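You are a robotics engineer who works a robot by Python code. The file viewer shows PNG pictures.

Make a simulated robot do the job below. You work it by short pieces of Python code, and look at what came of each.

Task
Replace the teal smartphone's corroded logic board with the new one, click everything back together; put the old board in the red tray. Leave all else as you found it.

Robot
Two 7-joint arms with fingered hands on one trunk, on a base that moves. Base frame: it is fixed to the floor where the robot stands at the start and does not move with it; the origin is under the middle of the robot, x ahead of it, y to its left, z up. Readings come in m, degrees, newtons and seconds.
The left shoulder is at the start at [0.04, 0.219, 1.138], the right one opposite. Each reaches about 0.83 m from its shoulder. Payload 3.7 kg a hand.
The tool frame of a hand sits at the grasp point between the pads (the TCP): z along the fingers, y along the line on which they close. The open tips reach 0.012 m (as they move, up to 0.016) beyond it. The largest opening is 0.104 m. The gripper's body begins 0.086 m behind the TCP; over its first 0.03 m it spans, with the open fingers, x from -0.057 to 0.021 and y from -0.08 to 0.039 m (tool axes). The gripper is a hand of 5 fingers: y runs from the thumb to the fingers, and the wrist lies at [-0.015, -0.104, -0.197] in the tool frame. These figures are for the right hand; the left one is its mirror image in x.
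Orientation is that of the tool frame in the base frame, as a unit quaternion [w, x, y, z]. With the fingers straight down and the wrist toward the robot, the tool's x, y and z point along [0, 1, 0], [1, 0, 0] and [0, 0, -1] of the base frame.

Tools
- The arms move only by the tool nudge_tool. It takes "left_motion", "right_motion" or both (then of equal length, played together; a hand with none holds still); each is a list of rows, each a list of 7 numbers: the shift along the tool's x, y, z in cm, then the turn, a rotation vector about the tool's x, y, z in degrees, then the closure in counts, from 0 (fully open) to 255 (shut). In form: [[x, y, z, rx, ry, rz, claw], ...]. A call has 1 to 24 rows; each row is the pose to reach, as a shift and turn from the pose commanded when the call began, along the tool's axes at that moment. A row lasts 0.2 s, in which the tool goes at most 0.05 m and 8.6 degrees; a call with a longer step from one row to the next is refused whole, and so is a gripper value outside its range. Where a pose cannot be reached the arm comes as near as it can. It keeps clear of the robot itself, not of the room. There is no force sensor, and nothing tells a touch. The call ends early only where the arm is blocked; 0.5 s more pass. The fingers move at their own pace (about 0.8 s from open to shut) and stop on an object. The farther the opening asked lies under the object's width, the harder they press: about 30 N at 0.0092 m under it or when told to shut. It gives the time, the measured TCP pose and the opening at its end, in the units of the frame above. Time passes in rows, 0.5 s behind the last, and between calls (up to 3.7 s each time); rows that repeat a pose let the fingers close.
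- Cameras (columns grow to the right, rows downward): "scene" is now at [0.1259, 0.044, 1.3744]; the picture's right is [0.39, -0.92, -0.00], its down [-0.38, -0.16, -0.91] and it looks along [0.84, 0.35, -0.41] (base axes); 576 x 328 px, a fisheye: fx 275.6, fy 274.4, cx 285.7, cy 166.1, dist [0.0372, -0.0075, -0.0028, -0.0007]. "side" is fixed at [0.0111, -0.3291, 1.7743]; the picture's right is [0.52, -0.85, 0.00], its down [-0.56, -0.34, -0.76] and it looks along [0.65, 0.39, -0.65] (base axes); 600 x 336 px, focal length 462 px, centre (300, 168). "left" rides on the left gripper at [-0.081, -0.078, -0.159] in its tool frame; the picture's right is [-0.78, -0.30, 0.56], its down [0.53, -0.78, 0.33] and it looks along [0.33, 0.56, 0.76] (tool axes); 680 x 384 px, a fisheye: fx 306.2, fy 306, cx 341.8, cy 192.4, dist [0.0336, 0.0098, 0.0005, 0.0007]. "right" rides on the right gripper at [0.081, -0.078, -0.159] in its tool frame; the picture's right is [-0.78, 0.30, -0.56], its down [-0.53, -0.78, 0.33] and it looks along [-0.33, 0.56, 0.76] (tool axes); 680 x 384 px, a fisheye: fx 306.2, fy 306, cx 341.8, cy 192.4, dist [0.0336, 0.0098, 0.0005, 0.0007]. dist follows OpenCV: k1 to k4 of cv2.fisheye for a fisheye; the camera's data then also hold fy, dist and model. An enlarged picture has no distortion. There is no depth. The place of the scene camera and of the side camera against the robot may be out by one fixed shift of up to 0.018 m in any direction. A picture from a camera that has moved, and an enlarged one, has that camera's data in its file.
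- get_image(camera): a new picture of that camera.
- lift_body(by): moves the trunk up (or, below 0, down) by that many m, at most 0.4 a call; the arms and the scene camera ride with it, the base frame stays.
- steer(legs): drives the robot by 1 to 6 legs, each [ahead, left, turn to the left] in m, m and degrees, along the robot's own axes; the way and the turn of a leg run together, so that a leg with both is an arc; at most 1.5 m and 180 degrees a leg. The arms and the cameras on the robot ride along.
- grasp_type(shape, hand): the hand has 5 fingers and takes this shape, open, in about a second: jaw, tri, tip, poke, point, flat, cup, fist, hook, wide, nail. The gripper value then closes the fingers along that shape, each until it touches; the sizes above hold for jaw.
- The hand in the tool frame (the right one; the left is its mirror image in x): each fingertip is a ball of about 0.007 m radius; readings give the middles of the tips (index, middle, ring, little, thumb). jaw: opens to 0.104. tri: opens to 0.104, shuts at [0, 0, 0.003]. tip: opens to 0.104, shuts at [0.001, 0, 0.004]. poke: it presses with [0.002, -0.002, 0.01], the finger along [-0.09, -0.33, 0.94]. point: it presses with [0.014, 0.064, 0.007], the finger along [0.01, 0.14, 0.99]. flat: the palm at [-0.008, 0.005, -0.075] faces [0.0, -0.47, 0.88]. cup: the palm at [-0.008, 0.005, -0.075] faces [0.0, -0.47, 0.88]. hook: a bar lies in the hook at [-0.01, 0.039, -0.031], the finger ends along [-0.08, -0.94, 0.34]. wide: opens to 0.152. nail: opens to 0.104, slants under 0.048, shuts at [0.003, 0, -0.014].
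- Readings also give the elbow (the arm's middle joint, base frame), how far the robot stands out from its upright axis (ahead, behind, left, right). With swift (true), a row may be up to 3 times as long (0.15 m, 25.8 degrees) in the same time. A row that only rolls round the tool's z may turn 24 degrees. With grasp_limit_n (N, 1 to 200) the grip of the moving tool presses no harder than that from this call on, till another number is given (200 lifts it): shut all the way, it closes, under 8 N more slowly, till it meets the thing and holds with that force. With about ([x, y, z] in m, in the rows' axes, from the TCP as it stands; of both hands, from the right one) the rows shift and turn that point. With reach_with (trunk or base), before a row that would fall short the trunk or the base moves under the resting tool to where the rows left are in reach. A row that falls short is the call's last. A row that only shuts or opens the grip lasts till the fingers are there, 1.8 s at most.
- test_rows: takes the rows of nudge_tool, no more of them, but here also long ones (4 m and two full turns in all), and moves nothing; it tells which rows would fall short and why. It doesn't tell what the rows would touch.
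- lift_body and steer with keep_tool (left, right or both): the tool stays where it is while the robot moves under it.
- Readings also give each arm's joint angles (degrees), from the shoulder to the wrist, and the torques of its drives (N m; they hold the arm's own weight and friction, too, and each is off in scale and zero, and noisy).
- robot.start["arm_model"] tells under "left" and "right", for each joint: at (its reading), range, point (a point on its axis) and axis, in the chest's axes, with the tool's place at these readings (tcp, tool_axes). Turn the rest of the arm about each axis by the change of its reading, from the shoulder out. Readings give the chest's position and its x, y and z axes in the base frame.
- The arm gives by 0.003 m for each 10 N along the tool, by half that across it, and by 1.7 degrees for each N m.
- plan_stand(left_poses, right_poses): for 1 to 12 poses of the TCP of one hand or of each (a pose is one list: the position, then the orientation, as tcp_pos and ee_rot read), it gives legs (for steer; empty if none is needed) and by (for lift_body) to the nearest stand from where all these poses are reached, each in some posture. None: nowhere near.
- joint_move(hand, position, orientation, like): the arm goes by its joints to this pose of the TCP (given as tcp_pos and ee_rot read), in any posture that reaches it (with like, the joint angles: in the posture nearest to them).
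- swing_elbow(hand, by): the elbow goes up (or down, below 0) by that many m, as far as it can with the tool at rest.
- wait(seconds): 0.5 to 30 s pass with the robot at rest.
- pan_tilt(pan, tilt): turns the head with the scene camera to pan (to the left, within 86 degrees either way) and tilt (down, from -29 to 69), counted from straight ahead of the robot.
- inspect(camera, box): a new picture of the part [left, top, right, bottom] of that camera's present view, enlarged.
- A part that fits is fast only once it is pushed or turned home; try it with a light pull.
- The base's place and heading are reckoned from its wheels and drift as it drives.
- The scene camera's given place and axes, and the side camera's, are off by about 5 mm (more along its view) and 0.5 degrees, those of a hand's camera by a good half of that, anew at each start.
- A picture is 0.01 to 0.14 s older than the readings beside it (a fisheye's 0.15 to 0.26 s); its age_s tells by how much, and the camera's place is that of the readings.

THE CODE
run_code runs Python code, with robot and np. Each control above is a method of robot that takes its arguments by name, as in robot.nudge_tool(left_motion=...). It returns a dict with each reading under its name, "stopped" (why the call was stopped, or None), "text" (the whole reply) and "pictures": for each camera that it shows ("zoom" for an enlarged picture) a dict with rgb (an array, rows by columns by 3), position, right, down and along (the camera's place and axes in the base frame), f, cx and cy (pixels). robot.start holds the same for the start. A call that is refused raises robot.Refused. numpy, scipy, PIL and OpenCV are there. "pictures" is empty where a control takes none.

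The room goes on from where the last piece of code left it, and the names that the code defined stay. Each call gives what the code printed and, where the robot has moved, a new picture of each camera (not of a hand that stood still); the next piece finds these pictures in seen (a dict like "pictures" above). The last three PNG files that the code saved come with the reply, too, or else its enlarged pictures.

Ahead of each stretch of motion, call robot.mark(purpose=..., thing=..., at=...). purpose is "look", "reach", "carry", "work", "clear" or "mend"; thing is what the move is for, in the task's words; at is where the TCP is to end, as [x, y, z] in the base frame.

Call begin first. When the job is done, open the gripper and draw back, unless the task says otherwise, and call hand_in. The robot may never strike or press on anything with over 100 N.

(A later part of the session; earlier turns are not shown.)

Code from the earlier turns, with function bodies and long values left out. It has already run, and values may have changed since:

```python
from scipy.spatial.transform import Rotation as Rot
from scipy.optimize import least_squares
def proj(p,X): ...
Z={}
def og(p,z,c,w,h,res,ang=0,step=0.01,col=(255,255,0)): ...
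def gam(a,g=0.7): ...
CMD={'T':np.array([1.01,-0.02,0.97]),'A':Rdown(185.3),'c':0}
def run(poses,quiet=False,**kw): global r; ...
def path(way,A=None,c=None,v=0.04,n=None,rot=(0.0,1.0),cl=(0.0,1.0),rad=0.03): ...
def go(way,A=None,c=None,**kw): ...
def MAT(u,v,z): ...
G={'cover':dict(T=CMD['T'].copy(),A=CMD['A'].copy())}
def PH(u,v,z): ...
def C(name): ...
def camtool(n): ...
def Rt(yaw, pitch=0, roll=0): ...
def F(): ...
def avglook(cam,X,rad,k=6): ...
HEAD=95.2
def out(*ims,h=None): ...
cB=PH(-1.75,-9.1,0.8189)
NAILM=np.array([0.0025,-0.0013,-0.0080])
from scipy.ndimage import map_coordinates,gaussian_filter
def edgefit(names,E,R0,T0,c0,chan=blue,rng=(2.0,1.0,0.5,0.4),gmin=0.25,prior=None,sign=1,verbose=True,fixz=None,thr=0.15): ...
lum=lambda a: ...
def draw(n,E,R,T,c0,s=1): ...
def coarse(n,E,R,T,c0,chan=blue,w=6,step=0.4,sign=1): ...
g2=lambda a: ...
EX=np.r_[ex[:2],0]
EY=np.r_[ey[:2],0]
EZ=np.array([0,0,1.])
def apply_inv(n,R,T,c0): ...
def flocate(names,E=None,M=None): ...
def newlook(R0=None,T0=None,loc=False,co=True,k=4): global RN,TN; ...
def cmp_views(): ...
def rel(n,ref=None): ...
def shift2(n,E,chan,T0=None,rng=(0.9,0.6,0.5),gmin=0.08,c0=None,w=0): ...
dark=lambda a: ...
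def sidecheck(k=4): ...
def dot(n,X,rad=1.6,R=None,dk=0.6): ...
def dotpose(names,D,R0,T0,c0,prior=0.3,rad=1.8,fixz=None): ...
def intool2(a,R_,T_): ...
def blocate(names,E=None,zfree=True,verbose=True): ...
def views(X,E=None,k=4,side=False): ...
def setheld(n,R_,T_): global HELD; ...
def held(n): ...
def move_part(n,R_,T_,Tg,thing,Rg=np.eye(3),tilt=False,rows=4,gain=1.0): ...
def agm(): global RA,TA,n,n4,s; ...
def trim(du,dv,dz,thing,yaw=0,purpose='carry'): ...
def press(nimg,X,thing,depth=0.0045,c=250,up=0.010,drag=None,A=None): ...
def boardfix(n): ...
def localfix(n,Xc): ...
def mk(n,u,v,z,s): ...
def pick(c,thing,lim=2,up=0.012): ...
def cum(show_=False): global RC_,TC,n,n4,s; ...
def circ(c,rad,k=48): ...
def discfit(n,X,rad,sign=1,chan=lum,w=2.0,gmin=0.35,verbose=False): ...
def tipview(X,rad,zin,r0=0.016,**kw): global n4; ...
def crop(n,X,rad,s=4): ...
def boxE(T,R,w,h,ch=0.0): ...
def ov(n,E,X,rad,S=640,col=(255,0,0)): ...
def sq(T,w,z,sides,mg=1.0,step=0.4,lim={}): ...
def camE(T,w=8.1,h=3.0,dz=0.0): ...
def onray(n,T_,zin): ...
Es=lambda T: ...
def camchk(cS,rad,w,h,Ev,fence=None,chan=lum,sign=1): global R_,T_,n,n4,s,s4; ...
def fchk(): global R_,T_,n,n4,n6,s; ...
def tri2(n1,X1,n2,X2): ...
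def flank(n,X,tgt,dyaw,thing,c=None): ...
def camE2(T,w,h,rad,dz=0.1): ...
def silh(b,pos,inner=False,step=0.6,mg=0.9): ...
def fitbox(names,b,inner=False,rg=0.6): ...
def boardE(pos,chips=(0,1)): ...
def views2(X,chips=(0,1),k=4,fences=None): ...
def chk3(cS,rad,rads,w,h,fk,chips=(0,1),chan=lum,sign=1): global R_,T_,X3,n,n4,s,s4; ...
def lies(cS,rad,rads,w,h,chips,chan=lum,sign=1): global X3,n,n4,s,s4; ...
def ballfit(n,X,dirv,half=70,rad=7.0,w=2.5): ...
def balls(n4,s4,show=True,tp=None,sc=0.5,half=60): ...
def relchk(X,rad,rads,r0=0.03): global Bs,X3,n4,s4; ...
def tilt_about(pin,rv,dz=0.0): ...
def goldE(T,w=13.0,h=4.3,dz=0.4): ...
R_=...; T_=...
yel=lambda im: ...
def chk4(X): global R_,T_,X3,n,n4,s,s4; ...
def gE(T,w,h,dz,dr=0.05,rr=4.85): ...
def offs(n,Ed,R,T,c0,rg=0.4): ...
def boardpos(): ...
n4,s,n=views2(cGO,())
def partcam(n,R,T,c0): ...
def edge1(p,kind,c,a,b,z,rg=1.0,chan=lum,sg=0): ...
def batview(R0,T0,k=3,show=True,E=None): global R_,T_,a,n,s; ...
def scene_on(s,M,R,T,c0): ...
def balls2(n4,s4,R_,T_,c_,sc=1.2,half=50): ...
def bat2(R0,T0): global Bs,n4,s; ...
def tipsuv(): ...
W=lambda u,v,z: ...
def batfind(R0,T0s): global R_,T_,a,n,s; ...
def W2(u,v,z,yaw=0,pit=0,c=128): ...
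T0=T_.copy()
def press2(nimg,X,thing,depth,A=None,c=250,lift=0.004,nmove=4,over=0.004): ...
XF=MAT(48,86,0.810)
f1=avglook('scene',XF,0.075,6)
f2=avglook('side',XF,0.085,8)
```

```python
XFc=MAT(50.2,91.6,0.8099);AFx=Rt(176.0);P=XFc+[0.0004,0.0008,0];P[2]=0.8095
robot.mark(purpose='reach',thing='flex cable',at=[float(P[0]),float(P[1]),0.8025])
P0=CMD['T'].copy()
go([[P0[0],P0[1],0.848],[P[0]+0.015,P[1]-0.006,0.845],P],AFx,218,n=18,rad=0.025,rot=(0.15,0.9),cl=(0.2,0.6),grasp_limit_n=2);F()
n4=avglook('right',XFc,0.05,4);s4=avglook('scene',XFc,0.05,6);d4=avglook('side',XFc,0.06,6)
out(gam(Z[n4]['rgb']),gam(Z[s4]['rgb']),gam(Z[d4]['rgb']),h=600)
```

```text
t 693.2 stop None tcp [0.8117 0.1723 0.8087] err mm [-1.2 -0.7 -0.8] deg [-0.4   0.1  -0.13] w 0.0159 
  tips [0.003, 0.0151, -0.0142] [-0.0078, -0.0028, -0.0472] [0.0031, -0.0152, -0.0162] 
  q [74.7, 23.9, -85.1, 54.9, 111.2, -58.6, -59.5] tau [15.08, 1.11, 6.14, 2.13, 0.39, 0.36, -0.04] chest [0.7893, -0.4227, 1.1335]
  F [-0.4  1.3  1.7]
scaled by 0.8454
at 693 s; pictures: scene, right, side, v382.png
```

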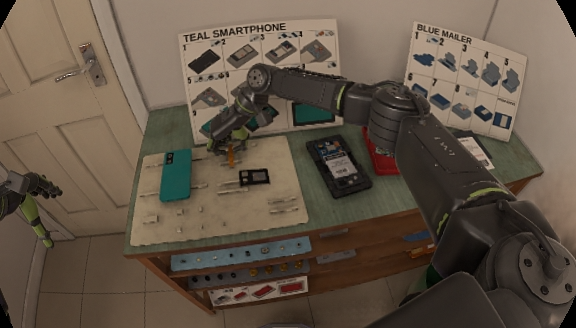

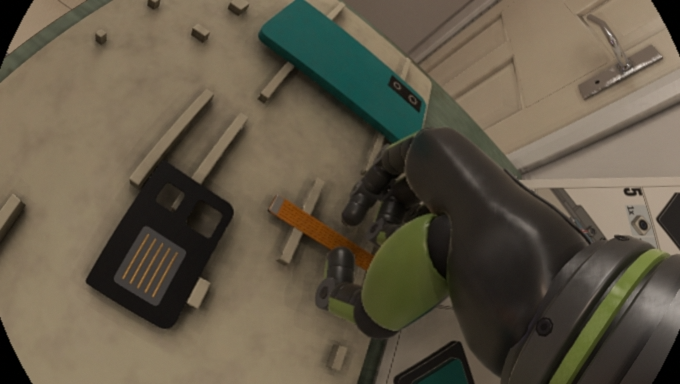

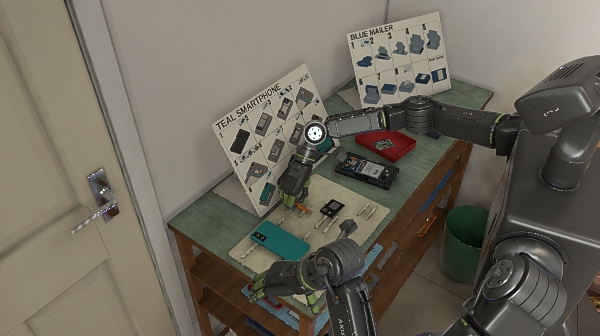

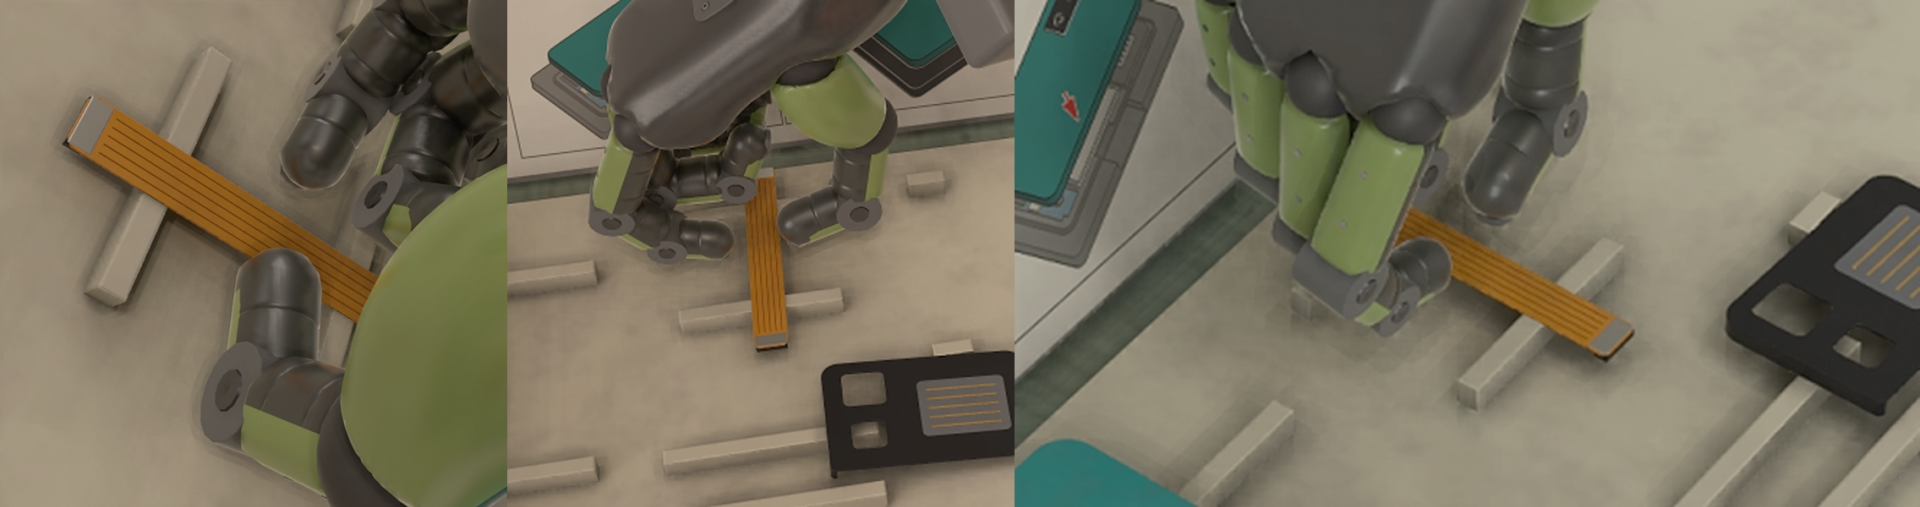

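```python
orange=lambda a:-(np.log(a[...,0].astype(float)+10)-np.log(a[...,2].astype(float)+10))
cFX=PH(-5.5,-9.6,0.8197)
def flexE(v0=-37,v1=37,ends='n',hw=6.1,hl=39.7):
    E=[(cFX+(EX*sg*hw+EY*v)/1000,EX*sg) for sg in(-1,1) for v in np.arange(v0,v1,0.8)]
    for e in ends:
        sg=-1 if e=='n' else 1;E+=[(cFX+(EX*u+EY*sg*hl)/1000,EY*sg) for u in np.arange(-4.5,4.6,0.25)]
    return E
RF0=Rot.from_euler('z',85.3-HEAD-0.4,degrees=True).as_matrix()
def flexfit(n,R0,T0,E,w=3.0,fixz=True):
    T1=coarse(n,E,R0,T0,cFX,orange,w,0.4) if w else T0
    return edgefit([n],E,R0,T1,cFX,orange,(0.8,0.5,0.4),0.1,prior=0.01,fixz=T0[2])
Rh,Th=flexfit(n4,RF0,XFc,flexE(-37,-5),4);Rs,Ts=flexfit(s4,RF0,XFc,flexE(-37,8),4)
Xe1=Th+Rh@(EY*-0.0397);Xe2=Ts+Rs@(EY*-0.0397);Xe=tri2(n4,Xe1,s4,Xe2)
Xm1=Th+Rh@(EY*-0.01);Xm2=Ts+Rs@(EY*-0.01);Xm=tri2(n4,Xm1,s4,Xm2);print(Xe,Xm)
Bs=balls(n4,s4,sc=1.2,half=50);t,A=camtool(n4);Xc=Xm+Rh@(EY*0.01)
print('flex centre - ball mid',np.round(A.T@(Xc-(Bs[0]+Bs[1])/2)*1000,2),'in tool',np.round(A.T@(Xc-t)*1000,2),'v axis',np.round(A.T@Rh@EY,3))
out(draw(n4,flexE(-37,-5),Rh,Th,cFX),draw(s4,flexE(-37,8),Rs,Ts,cFX),h=700)
```

```text
edgefit 116 pts, inl 69 centre [-248.2  115.5  809.9] moved [-242.7  125.1   -9.8] rot [-0.   0.  -8.3] res 0.05
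edgefit 139 pts, inl 101 centre [-245.8  116.   809.9] moved [-240.3  125.6   -9.8] rot [ 0.  -0.  -8.5] res 0.078
gap 1.28 angle 35.4
gap 1.1 angle 29.0
[0.8088 0.132  0.8129] [0.8117 0.1607 0.8136]
gap 1.38 angle 29.7
32 39 ball in tool [  2.56  15.59 -13.17] reading [  3.   15.1 -14.2]
gap 1.27 angle 24.8
36 37 ball in tool [  1.7  -15.11 -15.68] reading [  3.1 -15.2 -16.2]
flex centre - ball mid [ 1.22 -1.65 10.96] in tool [ 3.35 -1.42 -3.46] v axis [-1.    -0.018 -0.004]
at 693 s; pictures: v383.png, v384.png
```

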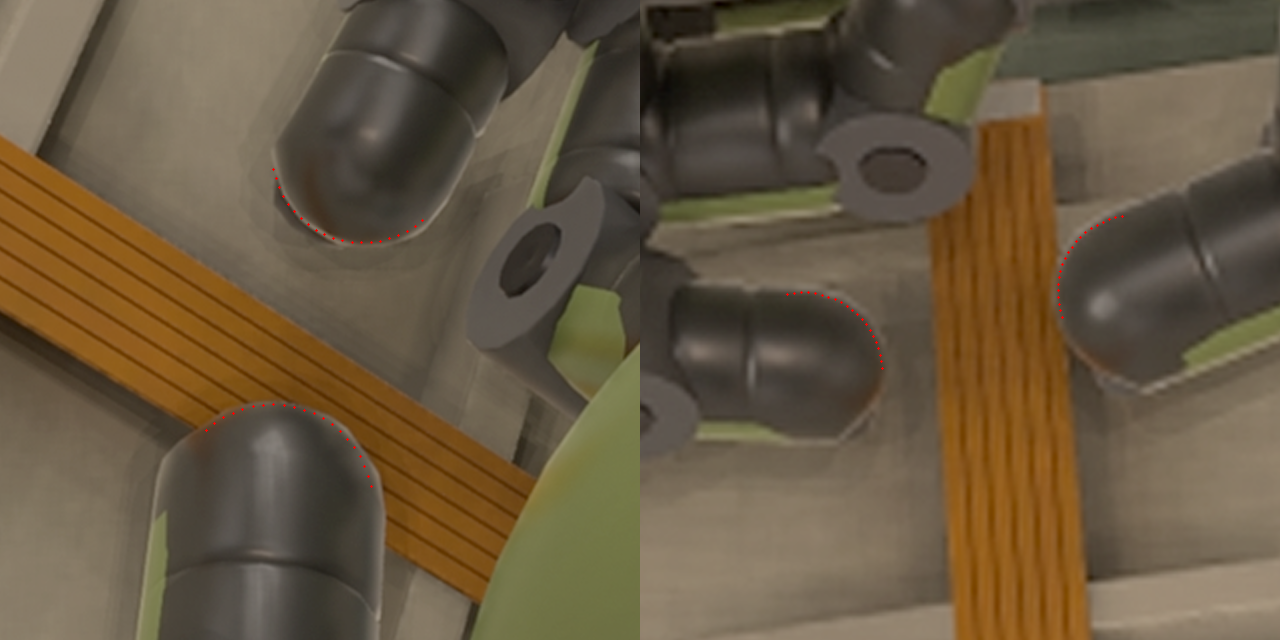

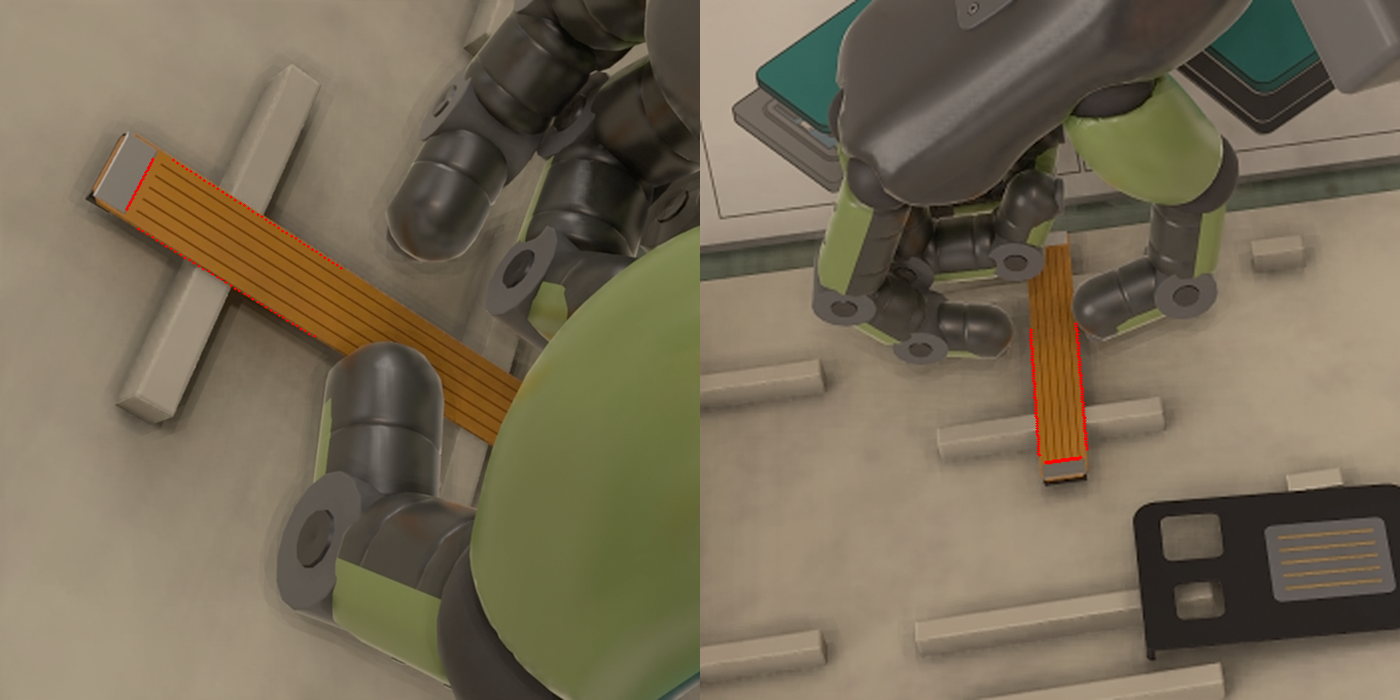

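```python
Xin=A.T@(Xc-t)*1000
flank(n4,Xc,Xin+[-0.9,1.4,-6.0],0,'flex cable');F()
def flexrel(Xg,R0=None):
    global n4,s4,Rh,Th,Xc,Bs
    R0=RF0 if R0 is None else R0
    n4=avglook('right',Xg,0.05,4);s4=avglook('scene',Xg,0.05,6)
    Rh,Th=flexfit(n4,R0,Xg,flexE(-37,-8),3);Rs,Ts=flexfit(s4,R0,Xg,flexE(-37,-6),4)
    Xe=tri2(n4,Th+Rh@(EY*-0.0397),s4,Ts+Rs@(EY*-0.0397));Xm=tri2(n4,Th+Rh@(EY*-0.01),s4,Ts+Rs@(EY*-0.01));print('slope',np.round((Xm-Xe)*1000,2))
    Bs=balls(n4,s4,sc=1.2,half=50);t,A=camtool(n4);Xc=Xm+Rh@(EY*0.01)
    print('flex centre - ball mid',np.round(A.T@(Xc-(Bs[0]+Bs[1])/2)*1000,2),'in tool',np.round(A.T@(Xc-t)*1000,2),'v axis',np.round(A.T@Rh@EY,3))
flexrel(Xc)
```

```text
d [ 1.35 -1.02 -5.99]
t 694.1 stop None tcp [0.813  0.1706 0.8048] err mm [-1.3 -1.4  1.3] deg [-0.4   0.1   0.03] w 0.0159 
  tips [0.003, 0.0151, -0.0142] [-0.0078, -0.0028, -0.0472] [0.0031, -0.0152, -0.0162] 
  q [74.1, 24.1, -85.0, 55.0, 111.0, -58.2, -59.9] tau [15.02, 0.68, 6.25, 1.38, 0.41, 0.29, -0.03] chest [0.7894, -0.4227, 1.1335]
  F [-0.2  1.1  1.9]
edgefit 110 pts, inl 102 centre [-244.9  113.9  813.6] moved [-239.4  123.5   -6.1] rot [ 0.  -0.  -8.5] res 0.028
edgefit 102 pts, inl 77 centre [-245.8  112.7  813.6] moved [-240.3  122.3   -6.1] rot [ 0.   0.  -8.4] res 0.079
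gap 0.16 angle 35.3
gap 0.25 angle 28.7
slope [ 2.61 30.06 -0.27]
gap 0.83 angle 29.8
26 40 ball in tool [  2.48  15.68 -13.43] reading [  3.   15.1 -14.2]
gap 0.55 angle 24.8
25 37 ball in tool [  2.59 -15.73 -17.08] reading [  3.1 -15.2 -16.2]
flex centre - ball mid [-2.09  0.33  8.55] in tool [ 0.45  0.3  -6.7 ] v axis [-1.    -0.02  -0.004]
at 694 s; pictures: scene, right, side, v385.png
```

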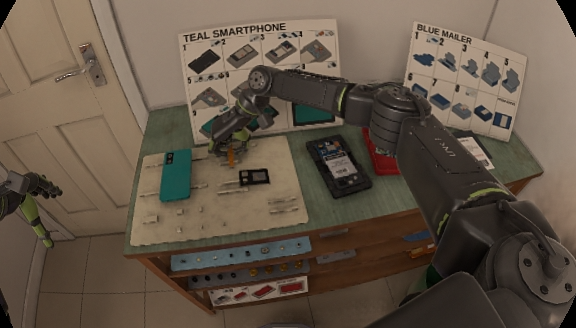

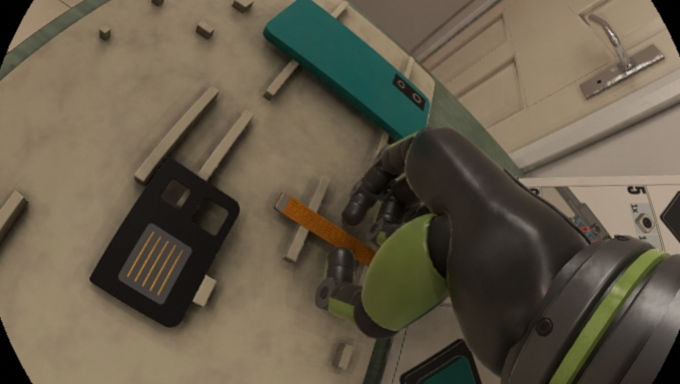

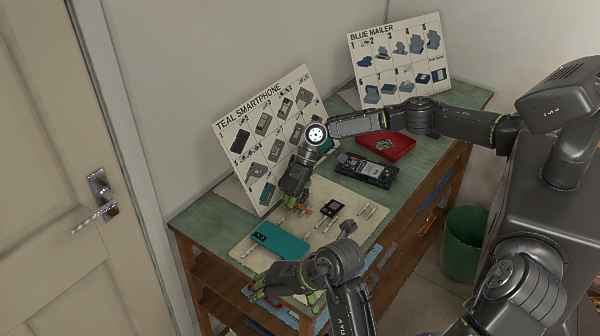

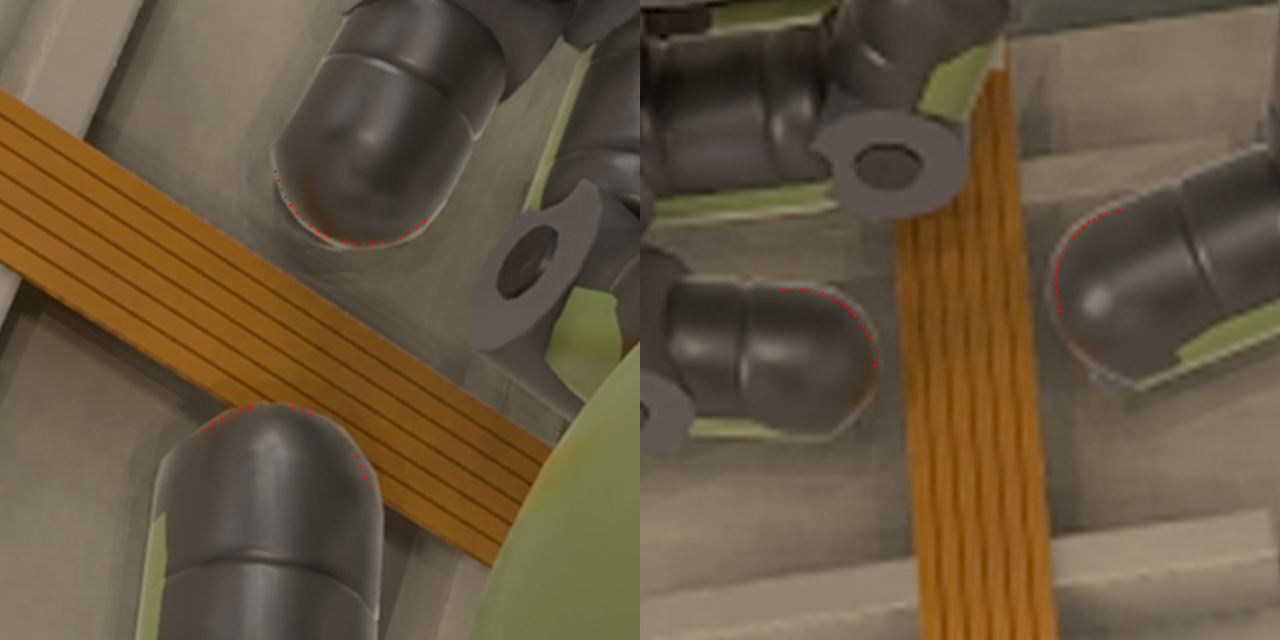

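```python
t,A=camtool(n4);d=A@np.array([-1.3,0.2,2.7])/1000;P0=CMD['T'].copy()
robot.mark(purpose='reach',thing='flex cable',at=[float(x) for x in P0+d])
run([(P0+d*0.6,CMD['A'],218),(P0+d,CMD['A'],218)]);F()
flexrel(Xc)
d4=avglook('side',XFc+EZ*0.03+EY*0.02,0.09,3);out(gam(Z[d4]['rgb']))
```

```text
t 694.7 stop None tcp [0.813  0.1733 0.8005] err mm [-1.2  0.  -0.3] deg [-0.4   0.1  -0.13] w 0.0159 
  tips [0.003, 0.0151, -0.0142] [-0.0078, -0.0028, -0.0472] [0.0031, -0.0152, -0.0162] 
  q [73.8, 23.6, -84.8, 53.9, 111.1, -58.3, -60.5] tau [15.07, 0.96, 6.23, 1.56, 0.37, 0.32, -0.04] chest [0.7893, -0.4226, 1.1335]
  F [-0.   1.3  1.9]
edgefit 110 pts, inl 105 centre [-247.6  112.9  811.6] moved [-242.1  122.5   -8.1] rot [ 0.  -0.  -8.5] res 0.019
edgefit 113 pts, inl 85 centre [-245.8  114.5  811.6] moved [-240.3  124.1   -8.1] rot [ 0.  -0.  -8.4] res 0.101
gap 0.2 angle 36.1
gap 0.08 angle 29.4
slope [ 2.83 28.78  0.37]
gap 0.31 angle 29.8
23 40 ball in tool [  4.57  13.05 -16.9 ] reading [  3.   15.1 -14.2]
gap 0.54 angle 24.7
25 19 ball in tool [  1.86 -15.   -15.59] reading [  3.1 -15.2 -16.2]
flex centre - ball mid [ 1.21 -0.68  1.89] in tool [  4.43  -1.65 -14.35] v axis [-1.    -0.02  -0.008]
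at 695 s; pictures: scene, side, v386.png, v387.png
```

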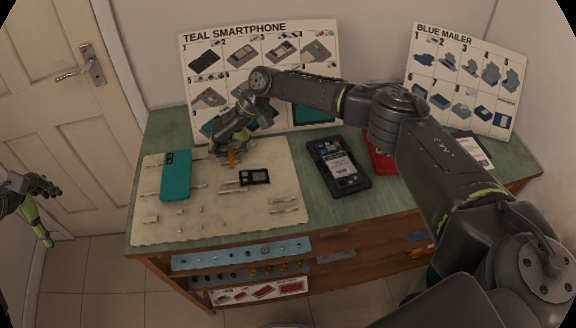

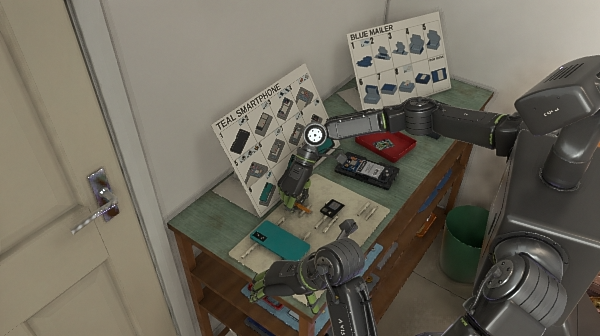

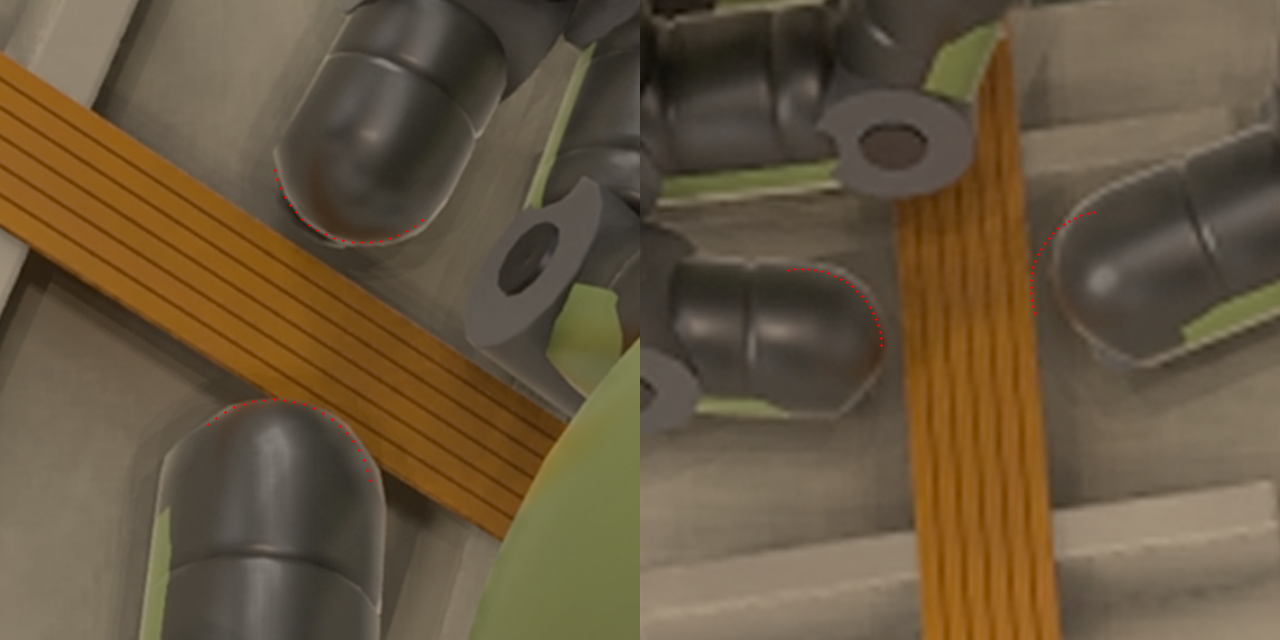

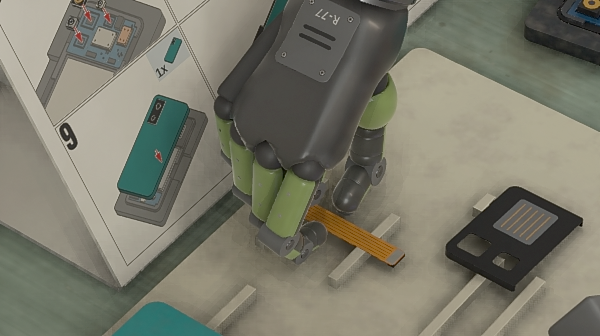

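```python
P0=CMD['T'].copy();d=EZ*0.0012
robot.mark(purpose='reach',thing='flex cable',at=[float(x) for x in P0+d])
run([(P0+d,CMD['A'],222),(P0+d,CMD['A'],226)]);F()
def ballfit(n,X,dirv,half=70,rad=7.0,w=2.5):
    p=C(n);im=Z[n]['rgb'].astype(float);g=gaussian_filter(lum(Z[n]['rgb']),1.0);og_=gaussian_filter(-orange(Z[n]['rgb']),1.5);v=X-p['position'];v/=np.linalg.norm(v)
    e1=dirv-v*(dirv@v);e1/=np.linalg.norm(e1);e2=np.cross(v,e1);X=X.copy()
    an=np.radians(np.linspace(-half,half,41));N=e1*np.cos(an)[:,None]+e2*np.sin(an)[:,None]
    # coarse: best place for the whole arc, dark inside and lighter outside
    best=(-9,0,0)
    for a_ in np.arange(-w,w+.01,0.15):
        for b_ in np.arange(-w,w+.01,0.15):
            Y=X+(e1*a_+e2*b_)/1000;qi=proj(p,Y+N*(rad-0.35)/1000);qo=proj(p,Y+N*(rad+0.35)/1000)
            dd=map_coordinates(g,[qo[:,1],qo[:,0]],order=1,mode='nearest')-map_coordinates(g,[qi[:,1],qi[:,0]],order=1,mode='nearest');sc=np.minimum(dd,0.12).mean()
            if sc>best[0]: best=(sc,a_,b_)
    X=X+(e1*best[1]+e2*best[2])/1000
    for rg in (0.5,0.4):
        s_=np.arange(-rg-.2,rg+.201,0.04);q=proj(p,X+N[:,None]*(rad+s_)[None,:,None]/1000);val=map_coordinates(g,[q[...,1],q[...,0]],order=1,mode='nearest');d=(val[:,10:]-val[:,:-10]);j=d.argmax(1)
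        pts=np.c_[np.cos(an),np.sin(an)]*(rad+s_[5:-5][j])[:,None]
        o=least_squares(lambda x:np.linalg.norm(pts-x,axis=1)-rad,[0,0],loss='cauchy',f_scale=0.1);X=X+(e1*o.x[0]+e2*o.x[1])/1000
    return X,[(X+N[i]*rad/1000,N[i]) for i in range(0,41,2)],int((abs(o.fun)<0.2).sum())
flexrel(Xc-EZ*0.001)
```

```text
t 695.6 stop None tcp [0.8125 0.1719 0.8025] err mm [-1.7 -1.4  0.5] deg [-0.32  0.01  0.03] w 0.013 
  tips [0.0029, 0.0129, -0.0141] [-0.0089, -0.0037, -0.0474] [0.0036, -0.014, -0.0151] 
  q [73.9, 23.5, -84.8, 53.8, 111.1, -58.4, -60.5] tau [15.37, 0.97, 5.97, 1.77, 0.35, 0.31, -0.01] chest [0.7893, -0.4227, 1.1335]
  F [0.  1.2 1.8]
edgefit 111 pts, inl 99 centre [-244.8  112.1  814. ] moved [-239.3  121.7   -5.7] rot [ 0.  -0.  -8.5] res 0.024
edgefit 108 pts, inl 78 centre [-245.9  112.2  814. ] moved [-240.4  121.8   -5.7] rot [ 0.  -0.  -8.3] res 0.076
gap 0.67 angle 36.1
gap 0.62 angle 29.3
slope [ 2.52 29.96 -0.38]
gap 0.01 angle 29.6
40 40 ball in tool [  2.39  14.45 -14.01] reading [  2.9  12.9 -14.1]
gap 0.58 angle 24.9
39 30 ball in tool [  1.99 -14.23 -16.06] reading [  3.6 -14.  -15.1]
flex centre - ball mid [ 1.43 -1.16  4.01] in tool [  3.62  -1.05 -11.03] v axis [-1.    -0.02  -0.006]
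at 696 s; pictures: scene, side, v388.png
```

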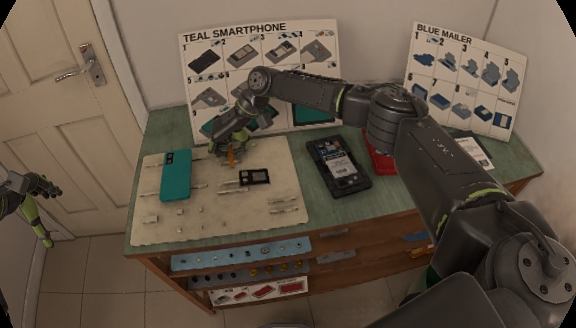

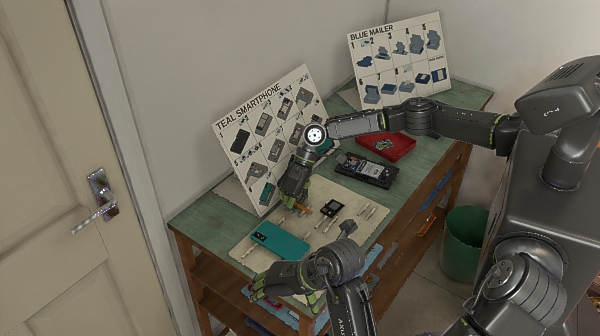

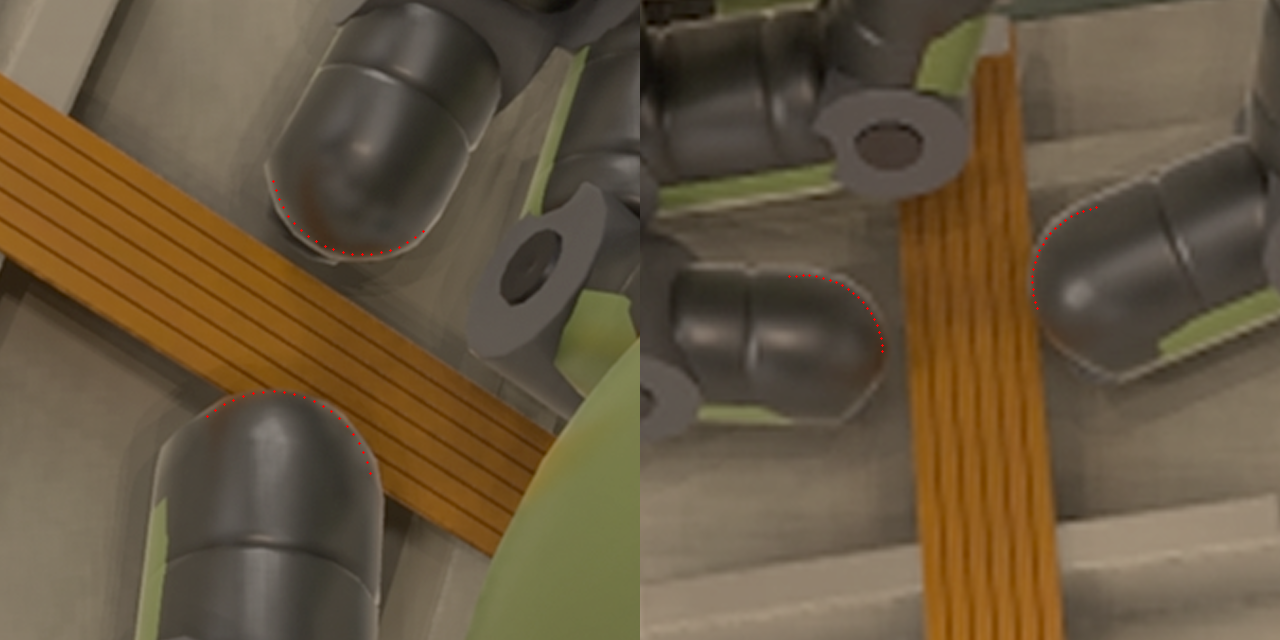

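```python
t,A=camtool(n4);P0=CMD['T'].copy();A0=CMD['A'];P1=P0+A@np.array([0.6,-0.7,-1.3])/1000
robot.mark(purpose='reach',thing='flex cable',at=[float(x) for x in P1])
run([(P1,A0,226),(P1,A0,234),(P1,A0,244),(P1,A0,250),(P1,A0,250)],grasp_limit_n=2)
robot.mark(purpose='carry',thing='flex cable',at=[float(x) for x in P1+EZ*0.01])
run([(P1+EZ*z/1000,A0,250) for z in (1,2.5,4.5,7.5,10)])
n4=avglook('right',Xc+EZ*0.008,0.05,4);s4=avglook('scene',Xc+EZ*0.008,0.05,6);d4=avglook('side',Xc+EZ*0.005,0.06,6)
out(gam(Z[n4]['rgb']),gam(Z[s4]['rgb']),gam(Z[d4]['rgb']),h=600)
```

```text
t 697.6 stop None tcp [0.8126 0.1724 0.8038] err mm [-2.2 -0.2  0.5] deg [-0.49  0.02 -0.13] w 0.0067 
  tips [0.0032, 0.0101, -0.0142] [-0.008, -0.0038, -0.0507] [0.003, -0.0101, -0.0152] 
  q [74.1, 23.8, -84.8, 54.4, 111.0, -58.5, -60.1] tau [14.8, 0.91, 5.74, 1.44, 0.28, 0.24, -0.04] chest [0.7893, -0.4228, 1.1335]
t 699.1 stop None tcp [0.8148 0.1709 0.8138] err mm [-0.  -1.7  0.5] deg [-0.49  0.02 -0.13] w 0.0036 
  tips [0.0031, 0.0093, -0.0132] [-0.0075, -0.0037, -0.0482] [0.0025, -0.0101, -0.0144] 
  q [74.8, 24.6, -84.6, 55.8, 110.7, -59.0, -58.9] tau [15.15, 0.62, 6.1, 1.31, 0.44, 0.29, -0.07] chest [0.7894, -0.4227, 1.1335]
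scaled by 0.8454
at 699 s; pictures: scene, right, side, v389.png
```

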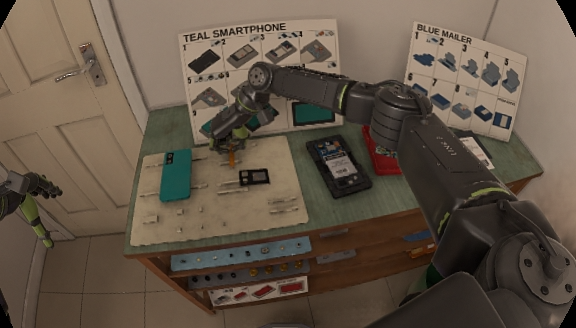

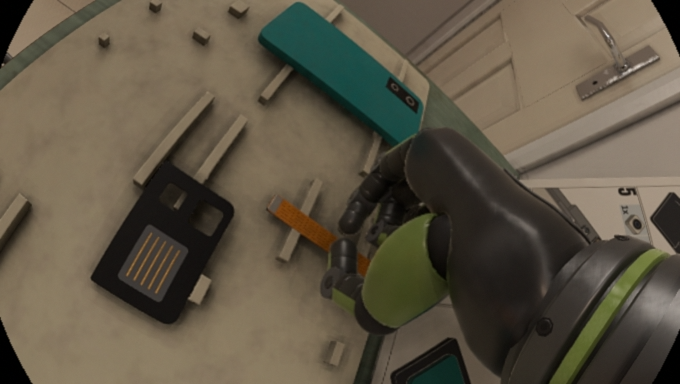

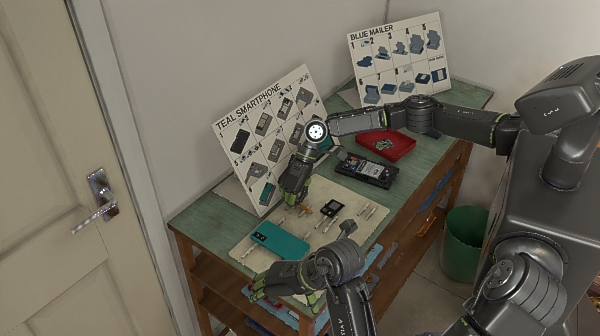

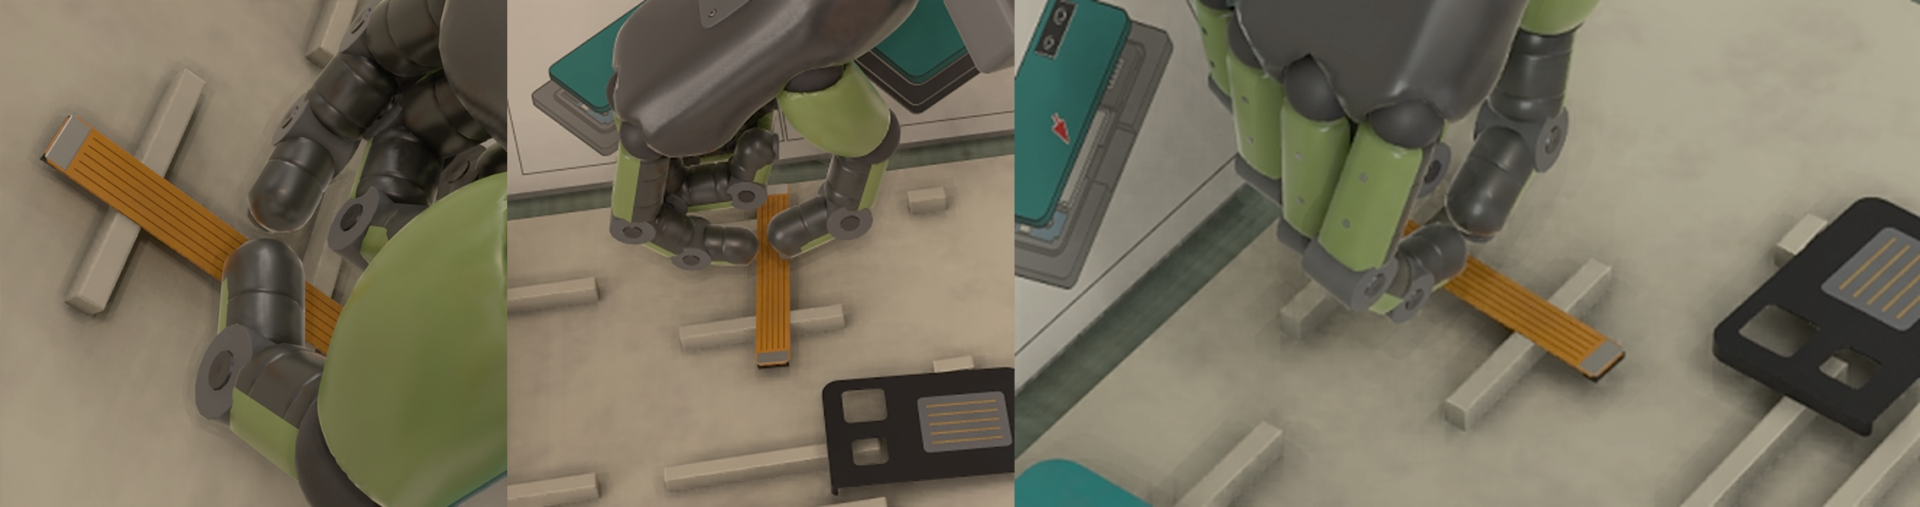

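```python
t,A=camtool(n4);Xn=t+A@NAILM
c1=avglook('right',Xn,0.016,6);c2=avglook('scene',Xn,0.02,10);c3=avglook('side',Xn,0.03,10)
Xn2=(Bs[0]+Bs[1])/2
out(gam(Z[c1]['rgb']),gam(Z[c2]['rgb']),gam(Z[c3]['rgb']),h=620)
RF1=Rot.from_euler('z',-4.5,degrees=True).as_matrix()@RF0
flexrel(Xc,RF1)
```

```text
scaled by 0.8181
edgefit 110 pts, inl 103 centre [-243.4  111.7  812.6] moved [-237.9  121.3   -7.1] rot [  0.    0.  -11.9] res 0.013
edgefit 102 pts, inl 88 centre [-242.9  112.4  812.6] moved [-237.4  122.    -7.1] rot [  0.  -0. -12.] res 0.057
gap 0.14 angle 35.6
gap 0.15 angle 29.1
slope [ 4.5  29.1   0.19]
gap 0.66 angle 29.1
41 37 ball in tool [  3.21   8.58 -14.85] reading [  3.1   9.3 -13.2]
gap 0.01 angle 26.1
38 30 ball in tool [  2.76  -9.94 -17.33] reading [  2.5 -10.1 -14.4]
flex centre - ball mid [ 0.38 -1.57 15.94] in tool [ 3.37 -2.25 -0.16] v axis [-0.997 -0.077 -0.005]
at 699 s; pictures: v390.png, v391.png
```

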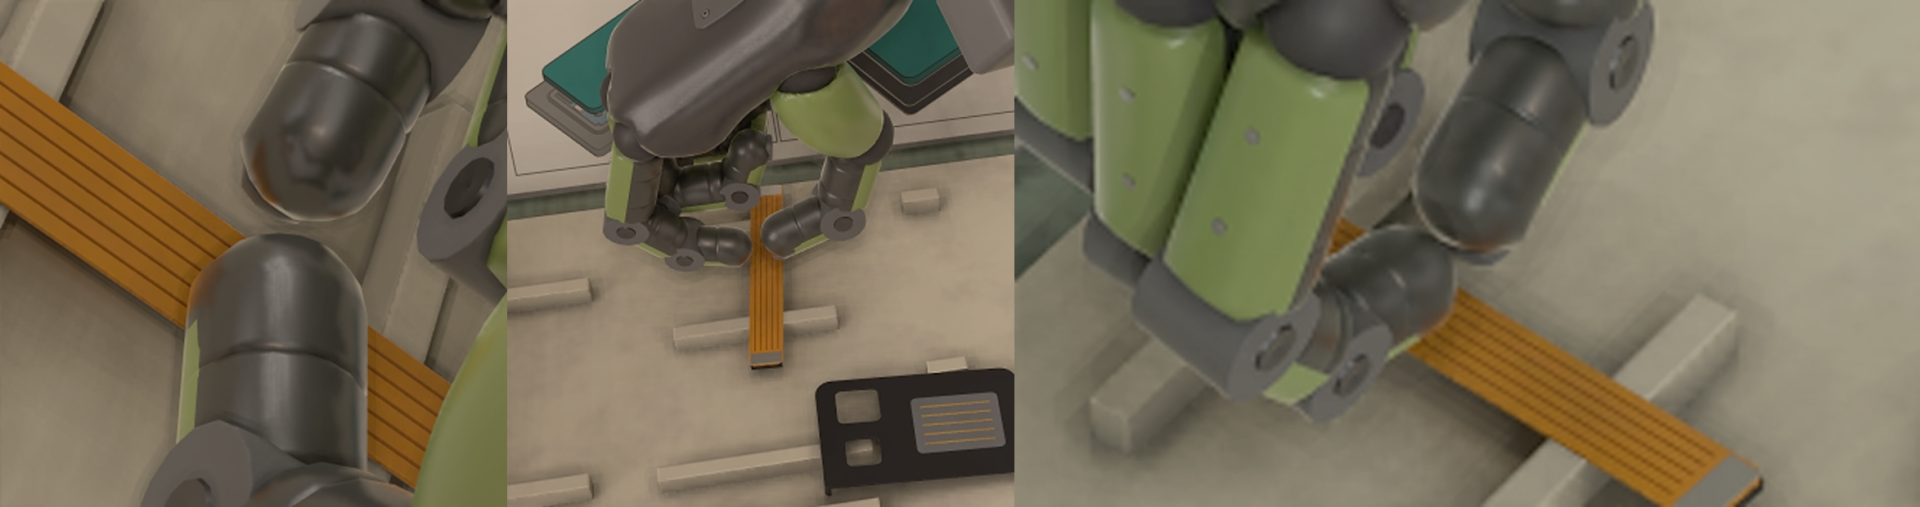

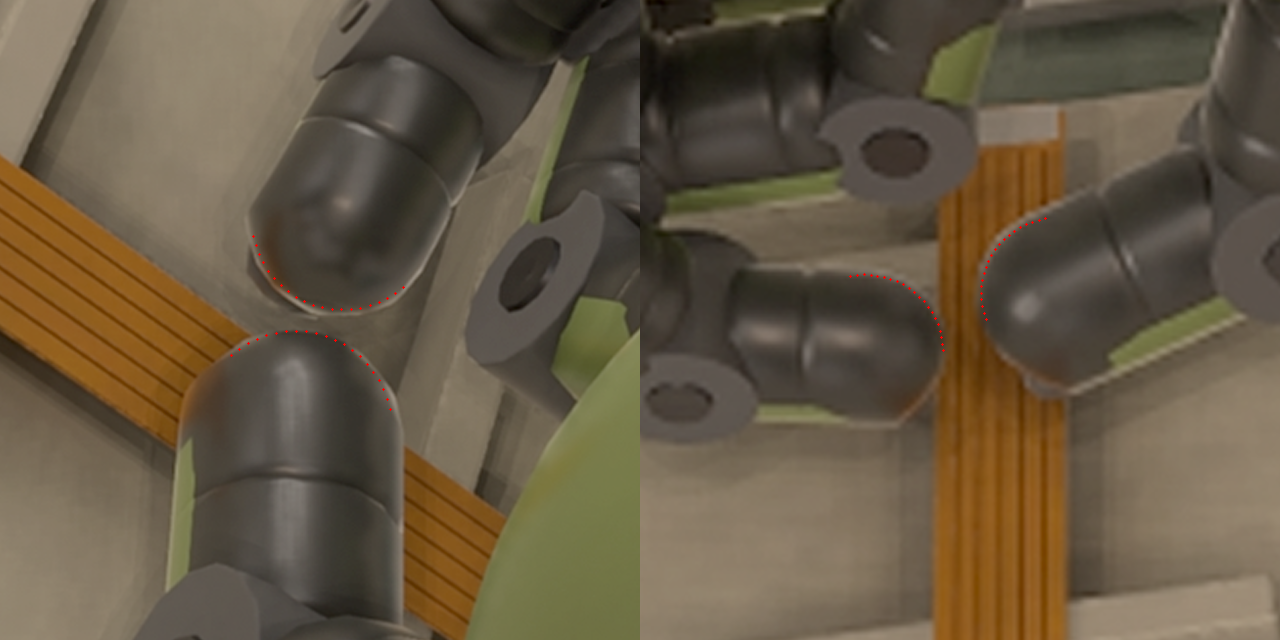

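```python
t,A=camtool(n4);d=A@np.array([0.3,-1.3,12.2])/1000;P0=CMD['T'].copy();A0=CMD['A']
robot.mark(purpose='mend',thing='flex cable',at=[float(x) for x in P0+d])
run([(P0+d*[0.5,0.5,0.05],A0,222),(P0+d*[1,1,0.3],A0,222),(P0+d*[1,1,0.65],A0,222),(P0+d*[1,1,0.92],A0,222),(P0+d,A0,222)]);F()
flexrel(Xc,RF1)
```

```text
t 700.6 stop None tcp [0.8147 0.1707 0.8006] err mm [-1.4 -1.5 -0.5] deg [-0.49  0.02 -0.13] w 0.0134 
  tips [0.0027, 0.014, -0.0139] [-0.0091, -0.0034, -0.0468] [0.0022, -0.0148, -0.0142] 
  q [73.4, 23.9, -84.3, 54.5, 110.5, -58.4, -60.3] tau [15.02, 1.23, 5.98, 1.94, 0.33, 0.37, -0.05] chest [0.7894, -0.4227, 1.1335]
  F [-0.3  1.5  1.3]
edgefit 110 pts, inl 99 centre [-243.2  110.5  813.8] moved [-237.7  120.1   -5.9] rot [  0.   -0.  -11.9] res 0.023
edgefit 95 pts, inl 74 centre [-243.2  111.4  813.8] moved [-237.7  121.    -5.9] rot [  0.   -0.  -11.5] res 0.049
gap 0.3 angle 36.2
gap 0.5 angle 29.2
slope [ 4.31 29.31 -0.25]
gap 0.07 angle 29.5
40 40 ball in tool [  3.2   12.99 -16.12] reading [  2.7  14.  -13.9]
gap 0.37 angle 24.9
40 34 ball in tool [  3.32 -15.7  -18.94] reading [  2.2 -14.8 -14.2]
flex centre - ball mid [ 0.75 -1.52  3.26] in tool [  4.01  -2.87 -14.27] v axis [-0.997 -0.079 -0.007]
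at 701 s; pictures: scene, right, side, v392.png
```

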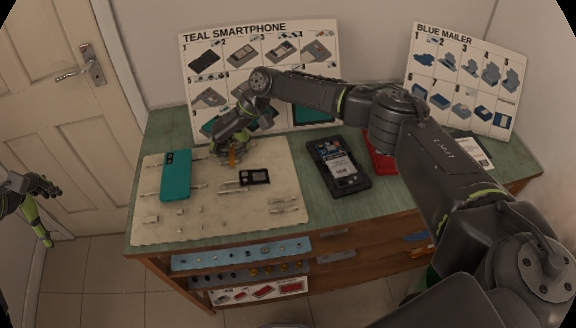

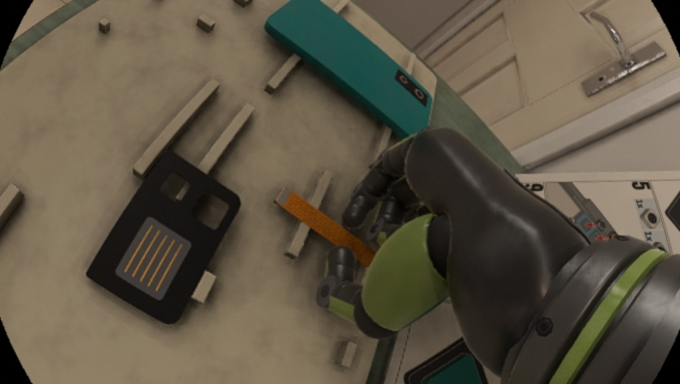

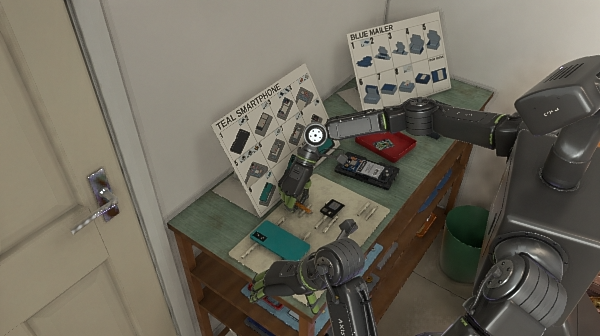

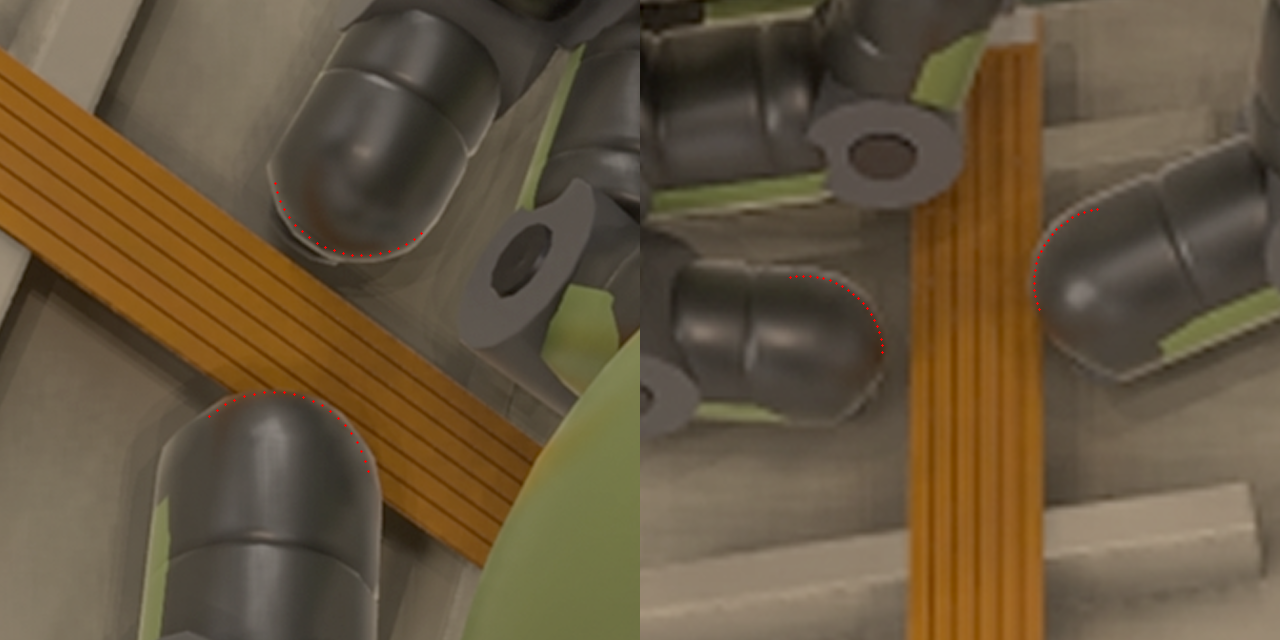

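```python
P1=CMD['T'].copy();A0=CMD['A']
robot.mark(purpose='reach',thing='flex cable',at=[float(x) for x in P1])
run([(P1,A0,232),(P1,A0,243),(P1,A0,243)],grasp_limit_n=2)
robot.mark(purpose='carry',thing='flex cable',at=[float(x) for x in P1+EZ*0.011])
run([(P1+EZ*z/1000,A0,243) for z in (1.5,4,7.5,11)])
n4=avglook('right',Xc+EZ*0.008,0.05,4);s4=avglook('scene',Xc+EZ*0.008,0.05,6);d4=avglook('side',Xc+EZ*0.005,0.06,6)
out(gam(Z[n4]['rgb']),gam(Z[s4]['rgb']),gam(Z[d4]['rgb']),h=600)
```

```text
t 701.9 stop None tcp [0.8146 0.1708 0.8011] err mm [-1.5 -1.4 -0. ] deg [-0.49  0.02 -0.13] w 0.0093 
  tips [0.003, 0.0113, -0.0139] [-0.0082, -0.0038, -0.051] [0.0027, -0.0137, -0.0162] 
  q [73.5, 24.0, -84.3, 54.5, 110.5, -58.4, -60.3] tau [15.04, 1.17, 5.81, 1.64, 0.32, 0.25, -0.04] chest [0.7893, -0.4228, 1.1335]
t 703.2 stop None tcp [0.8153 0.1714 0.811 ] err mm [-0.8 -0.8 -1.1] deg [-0.49  0.02 -0.13] w 0.0067 
  tips [0.0046, 0.0088, -0.0141] [-0.0087, -0.0034, -0.0498] [0.0032, -0.0117, -0.0148] 
  q [74.4, 24.6, -84.0, 55.8, 110.2, -59.1, -58.9] tau [15.2, 1.26, 6.2, 1.38, 0.44, 0.29, -0.05] chest [0.7894, -0.4227, 1.1335]
scaled by 0.8454
at 703 s; pictures: scene, right, side, v393.png
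```

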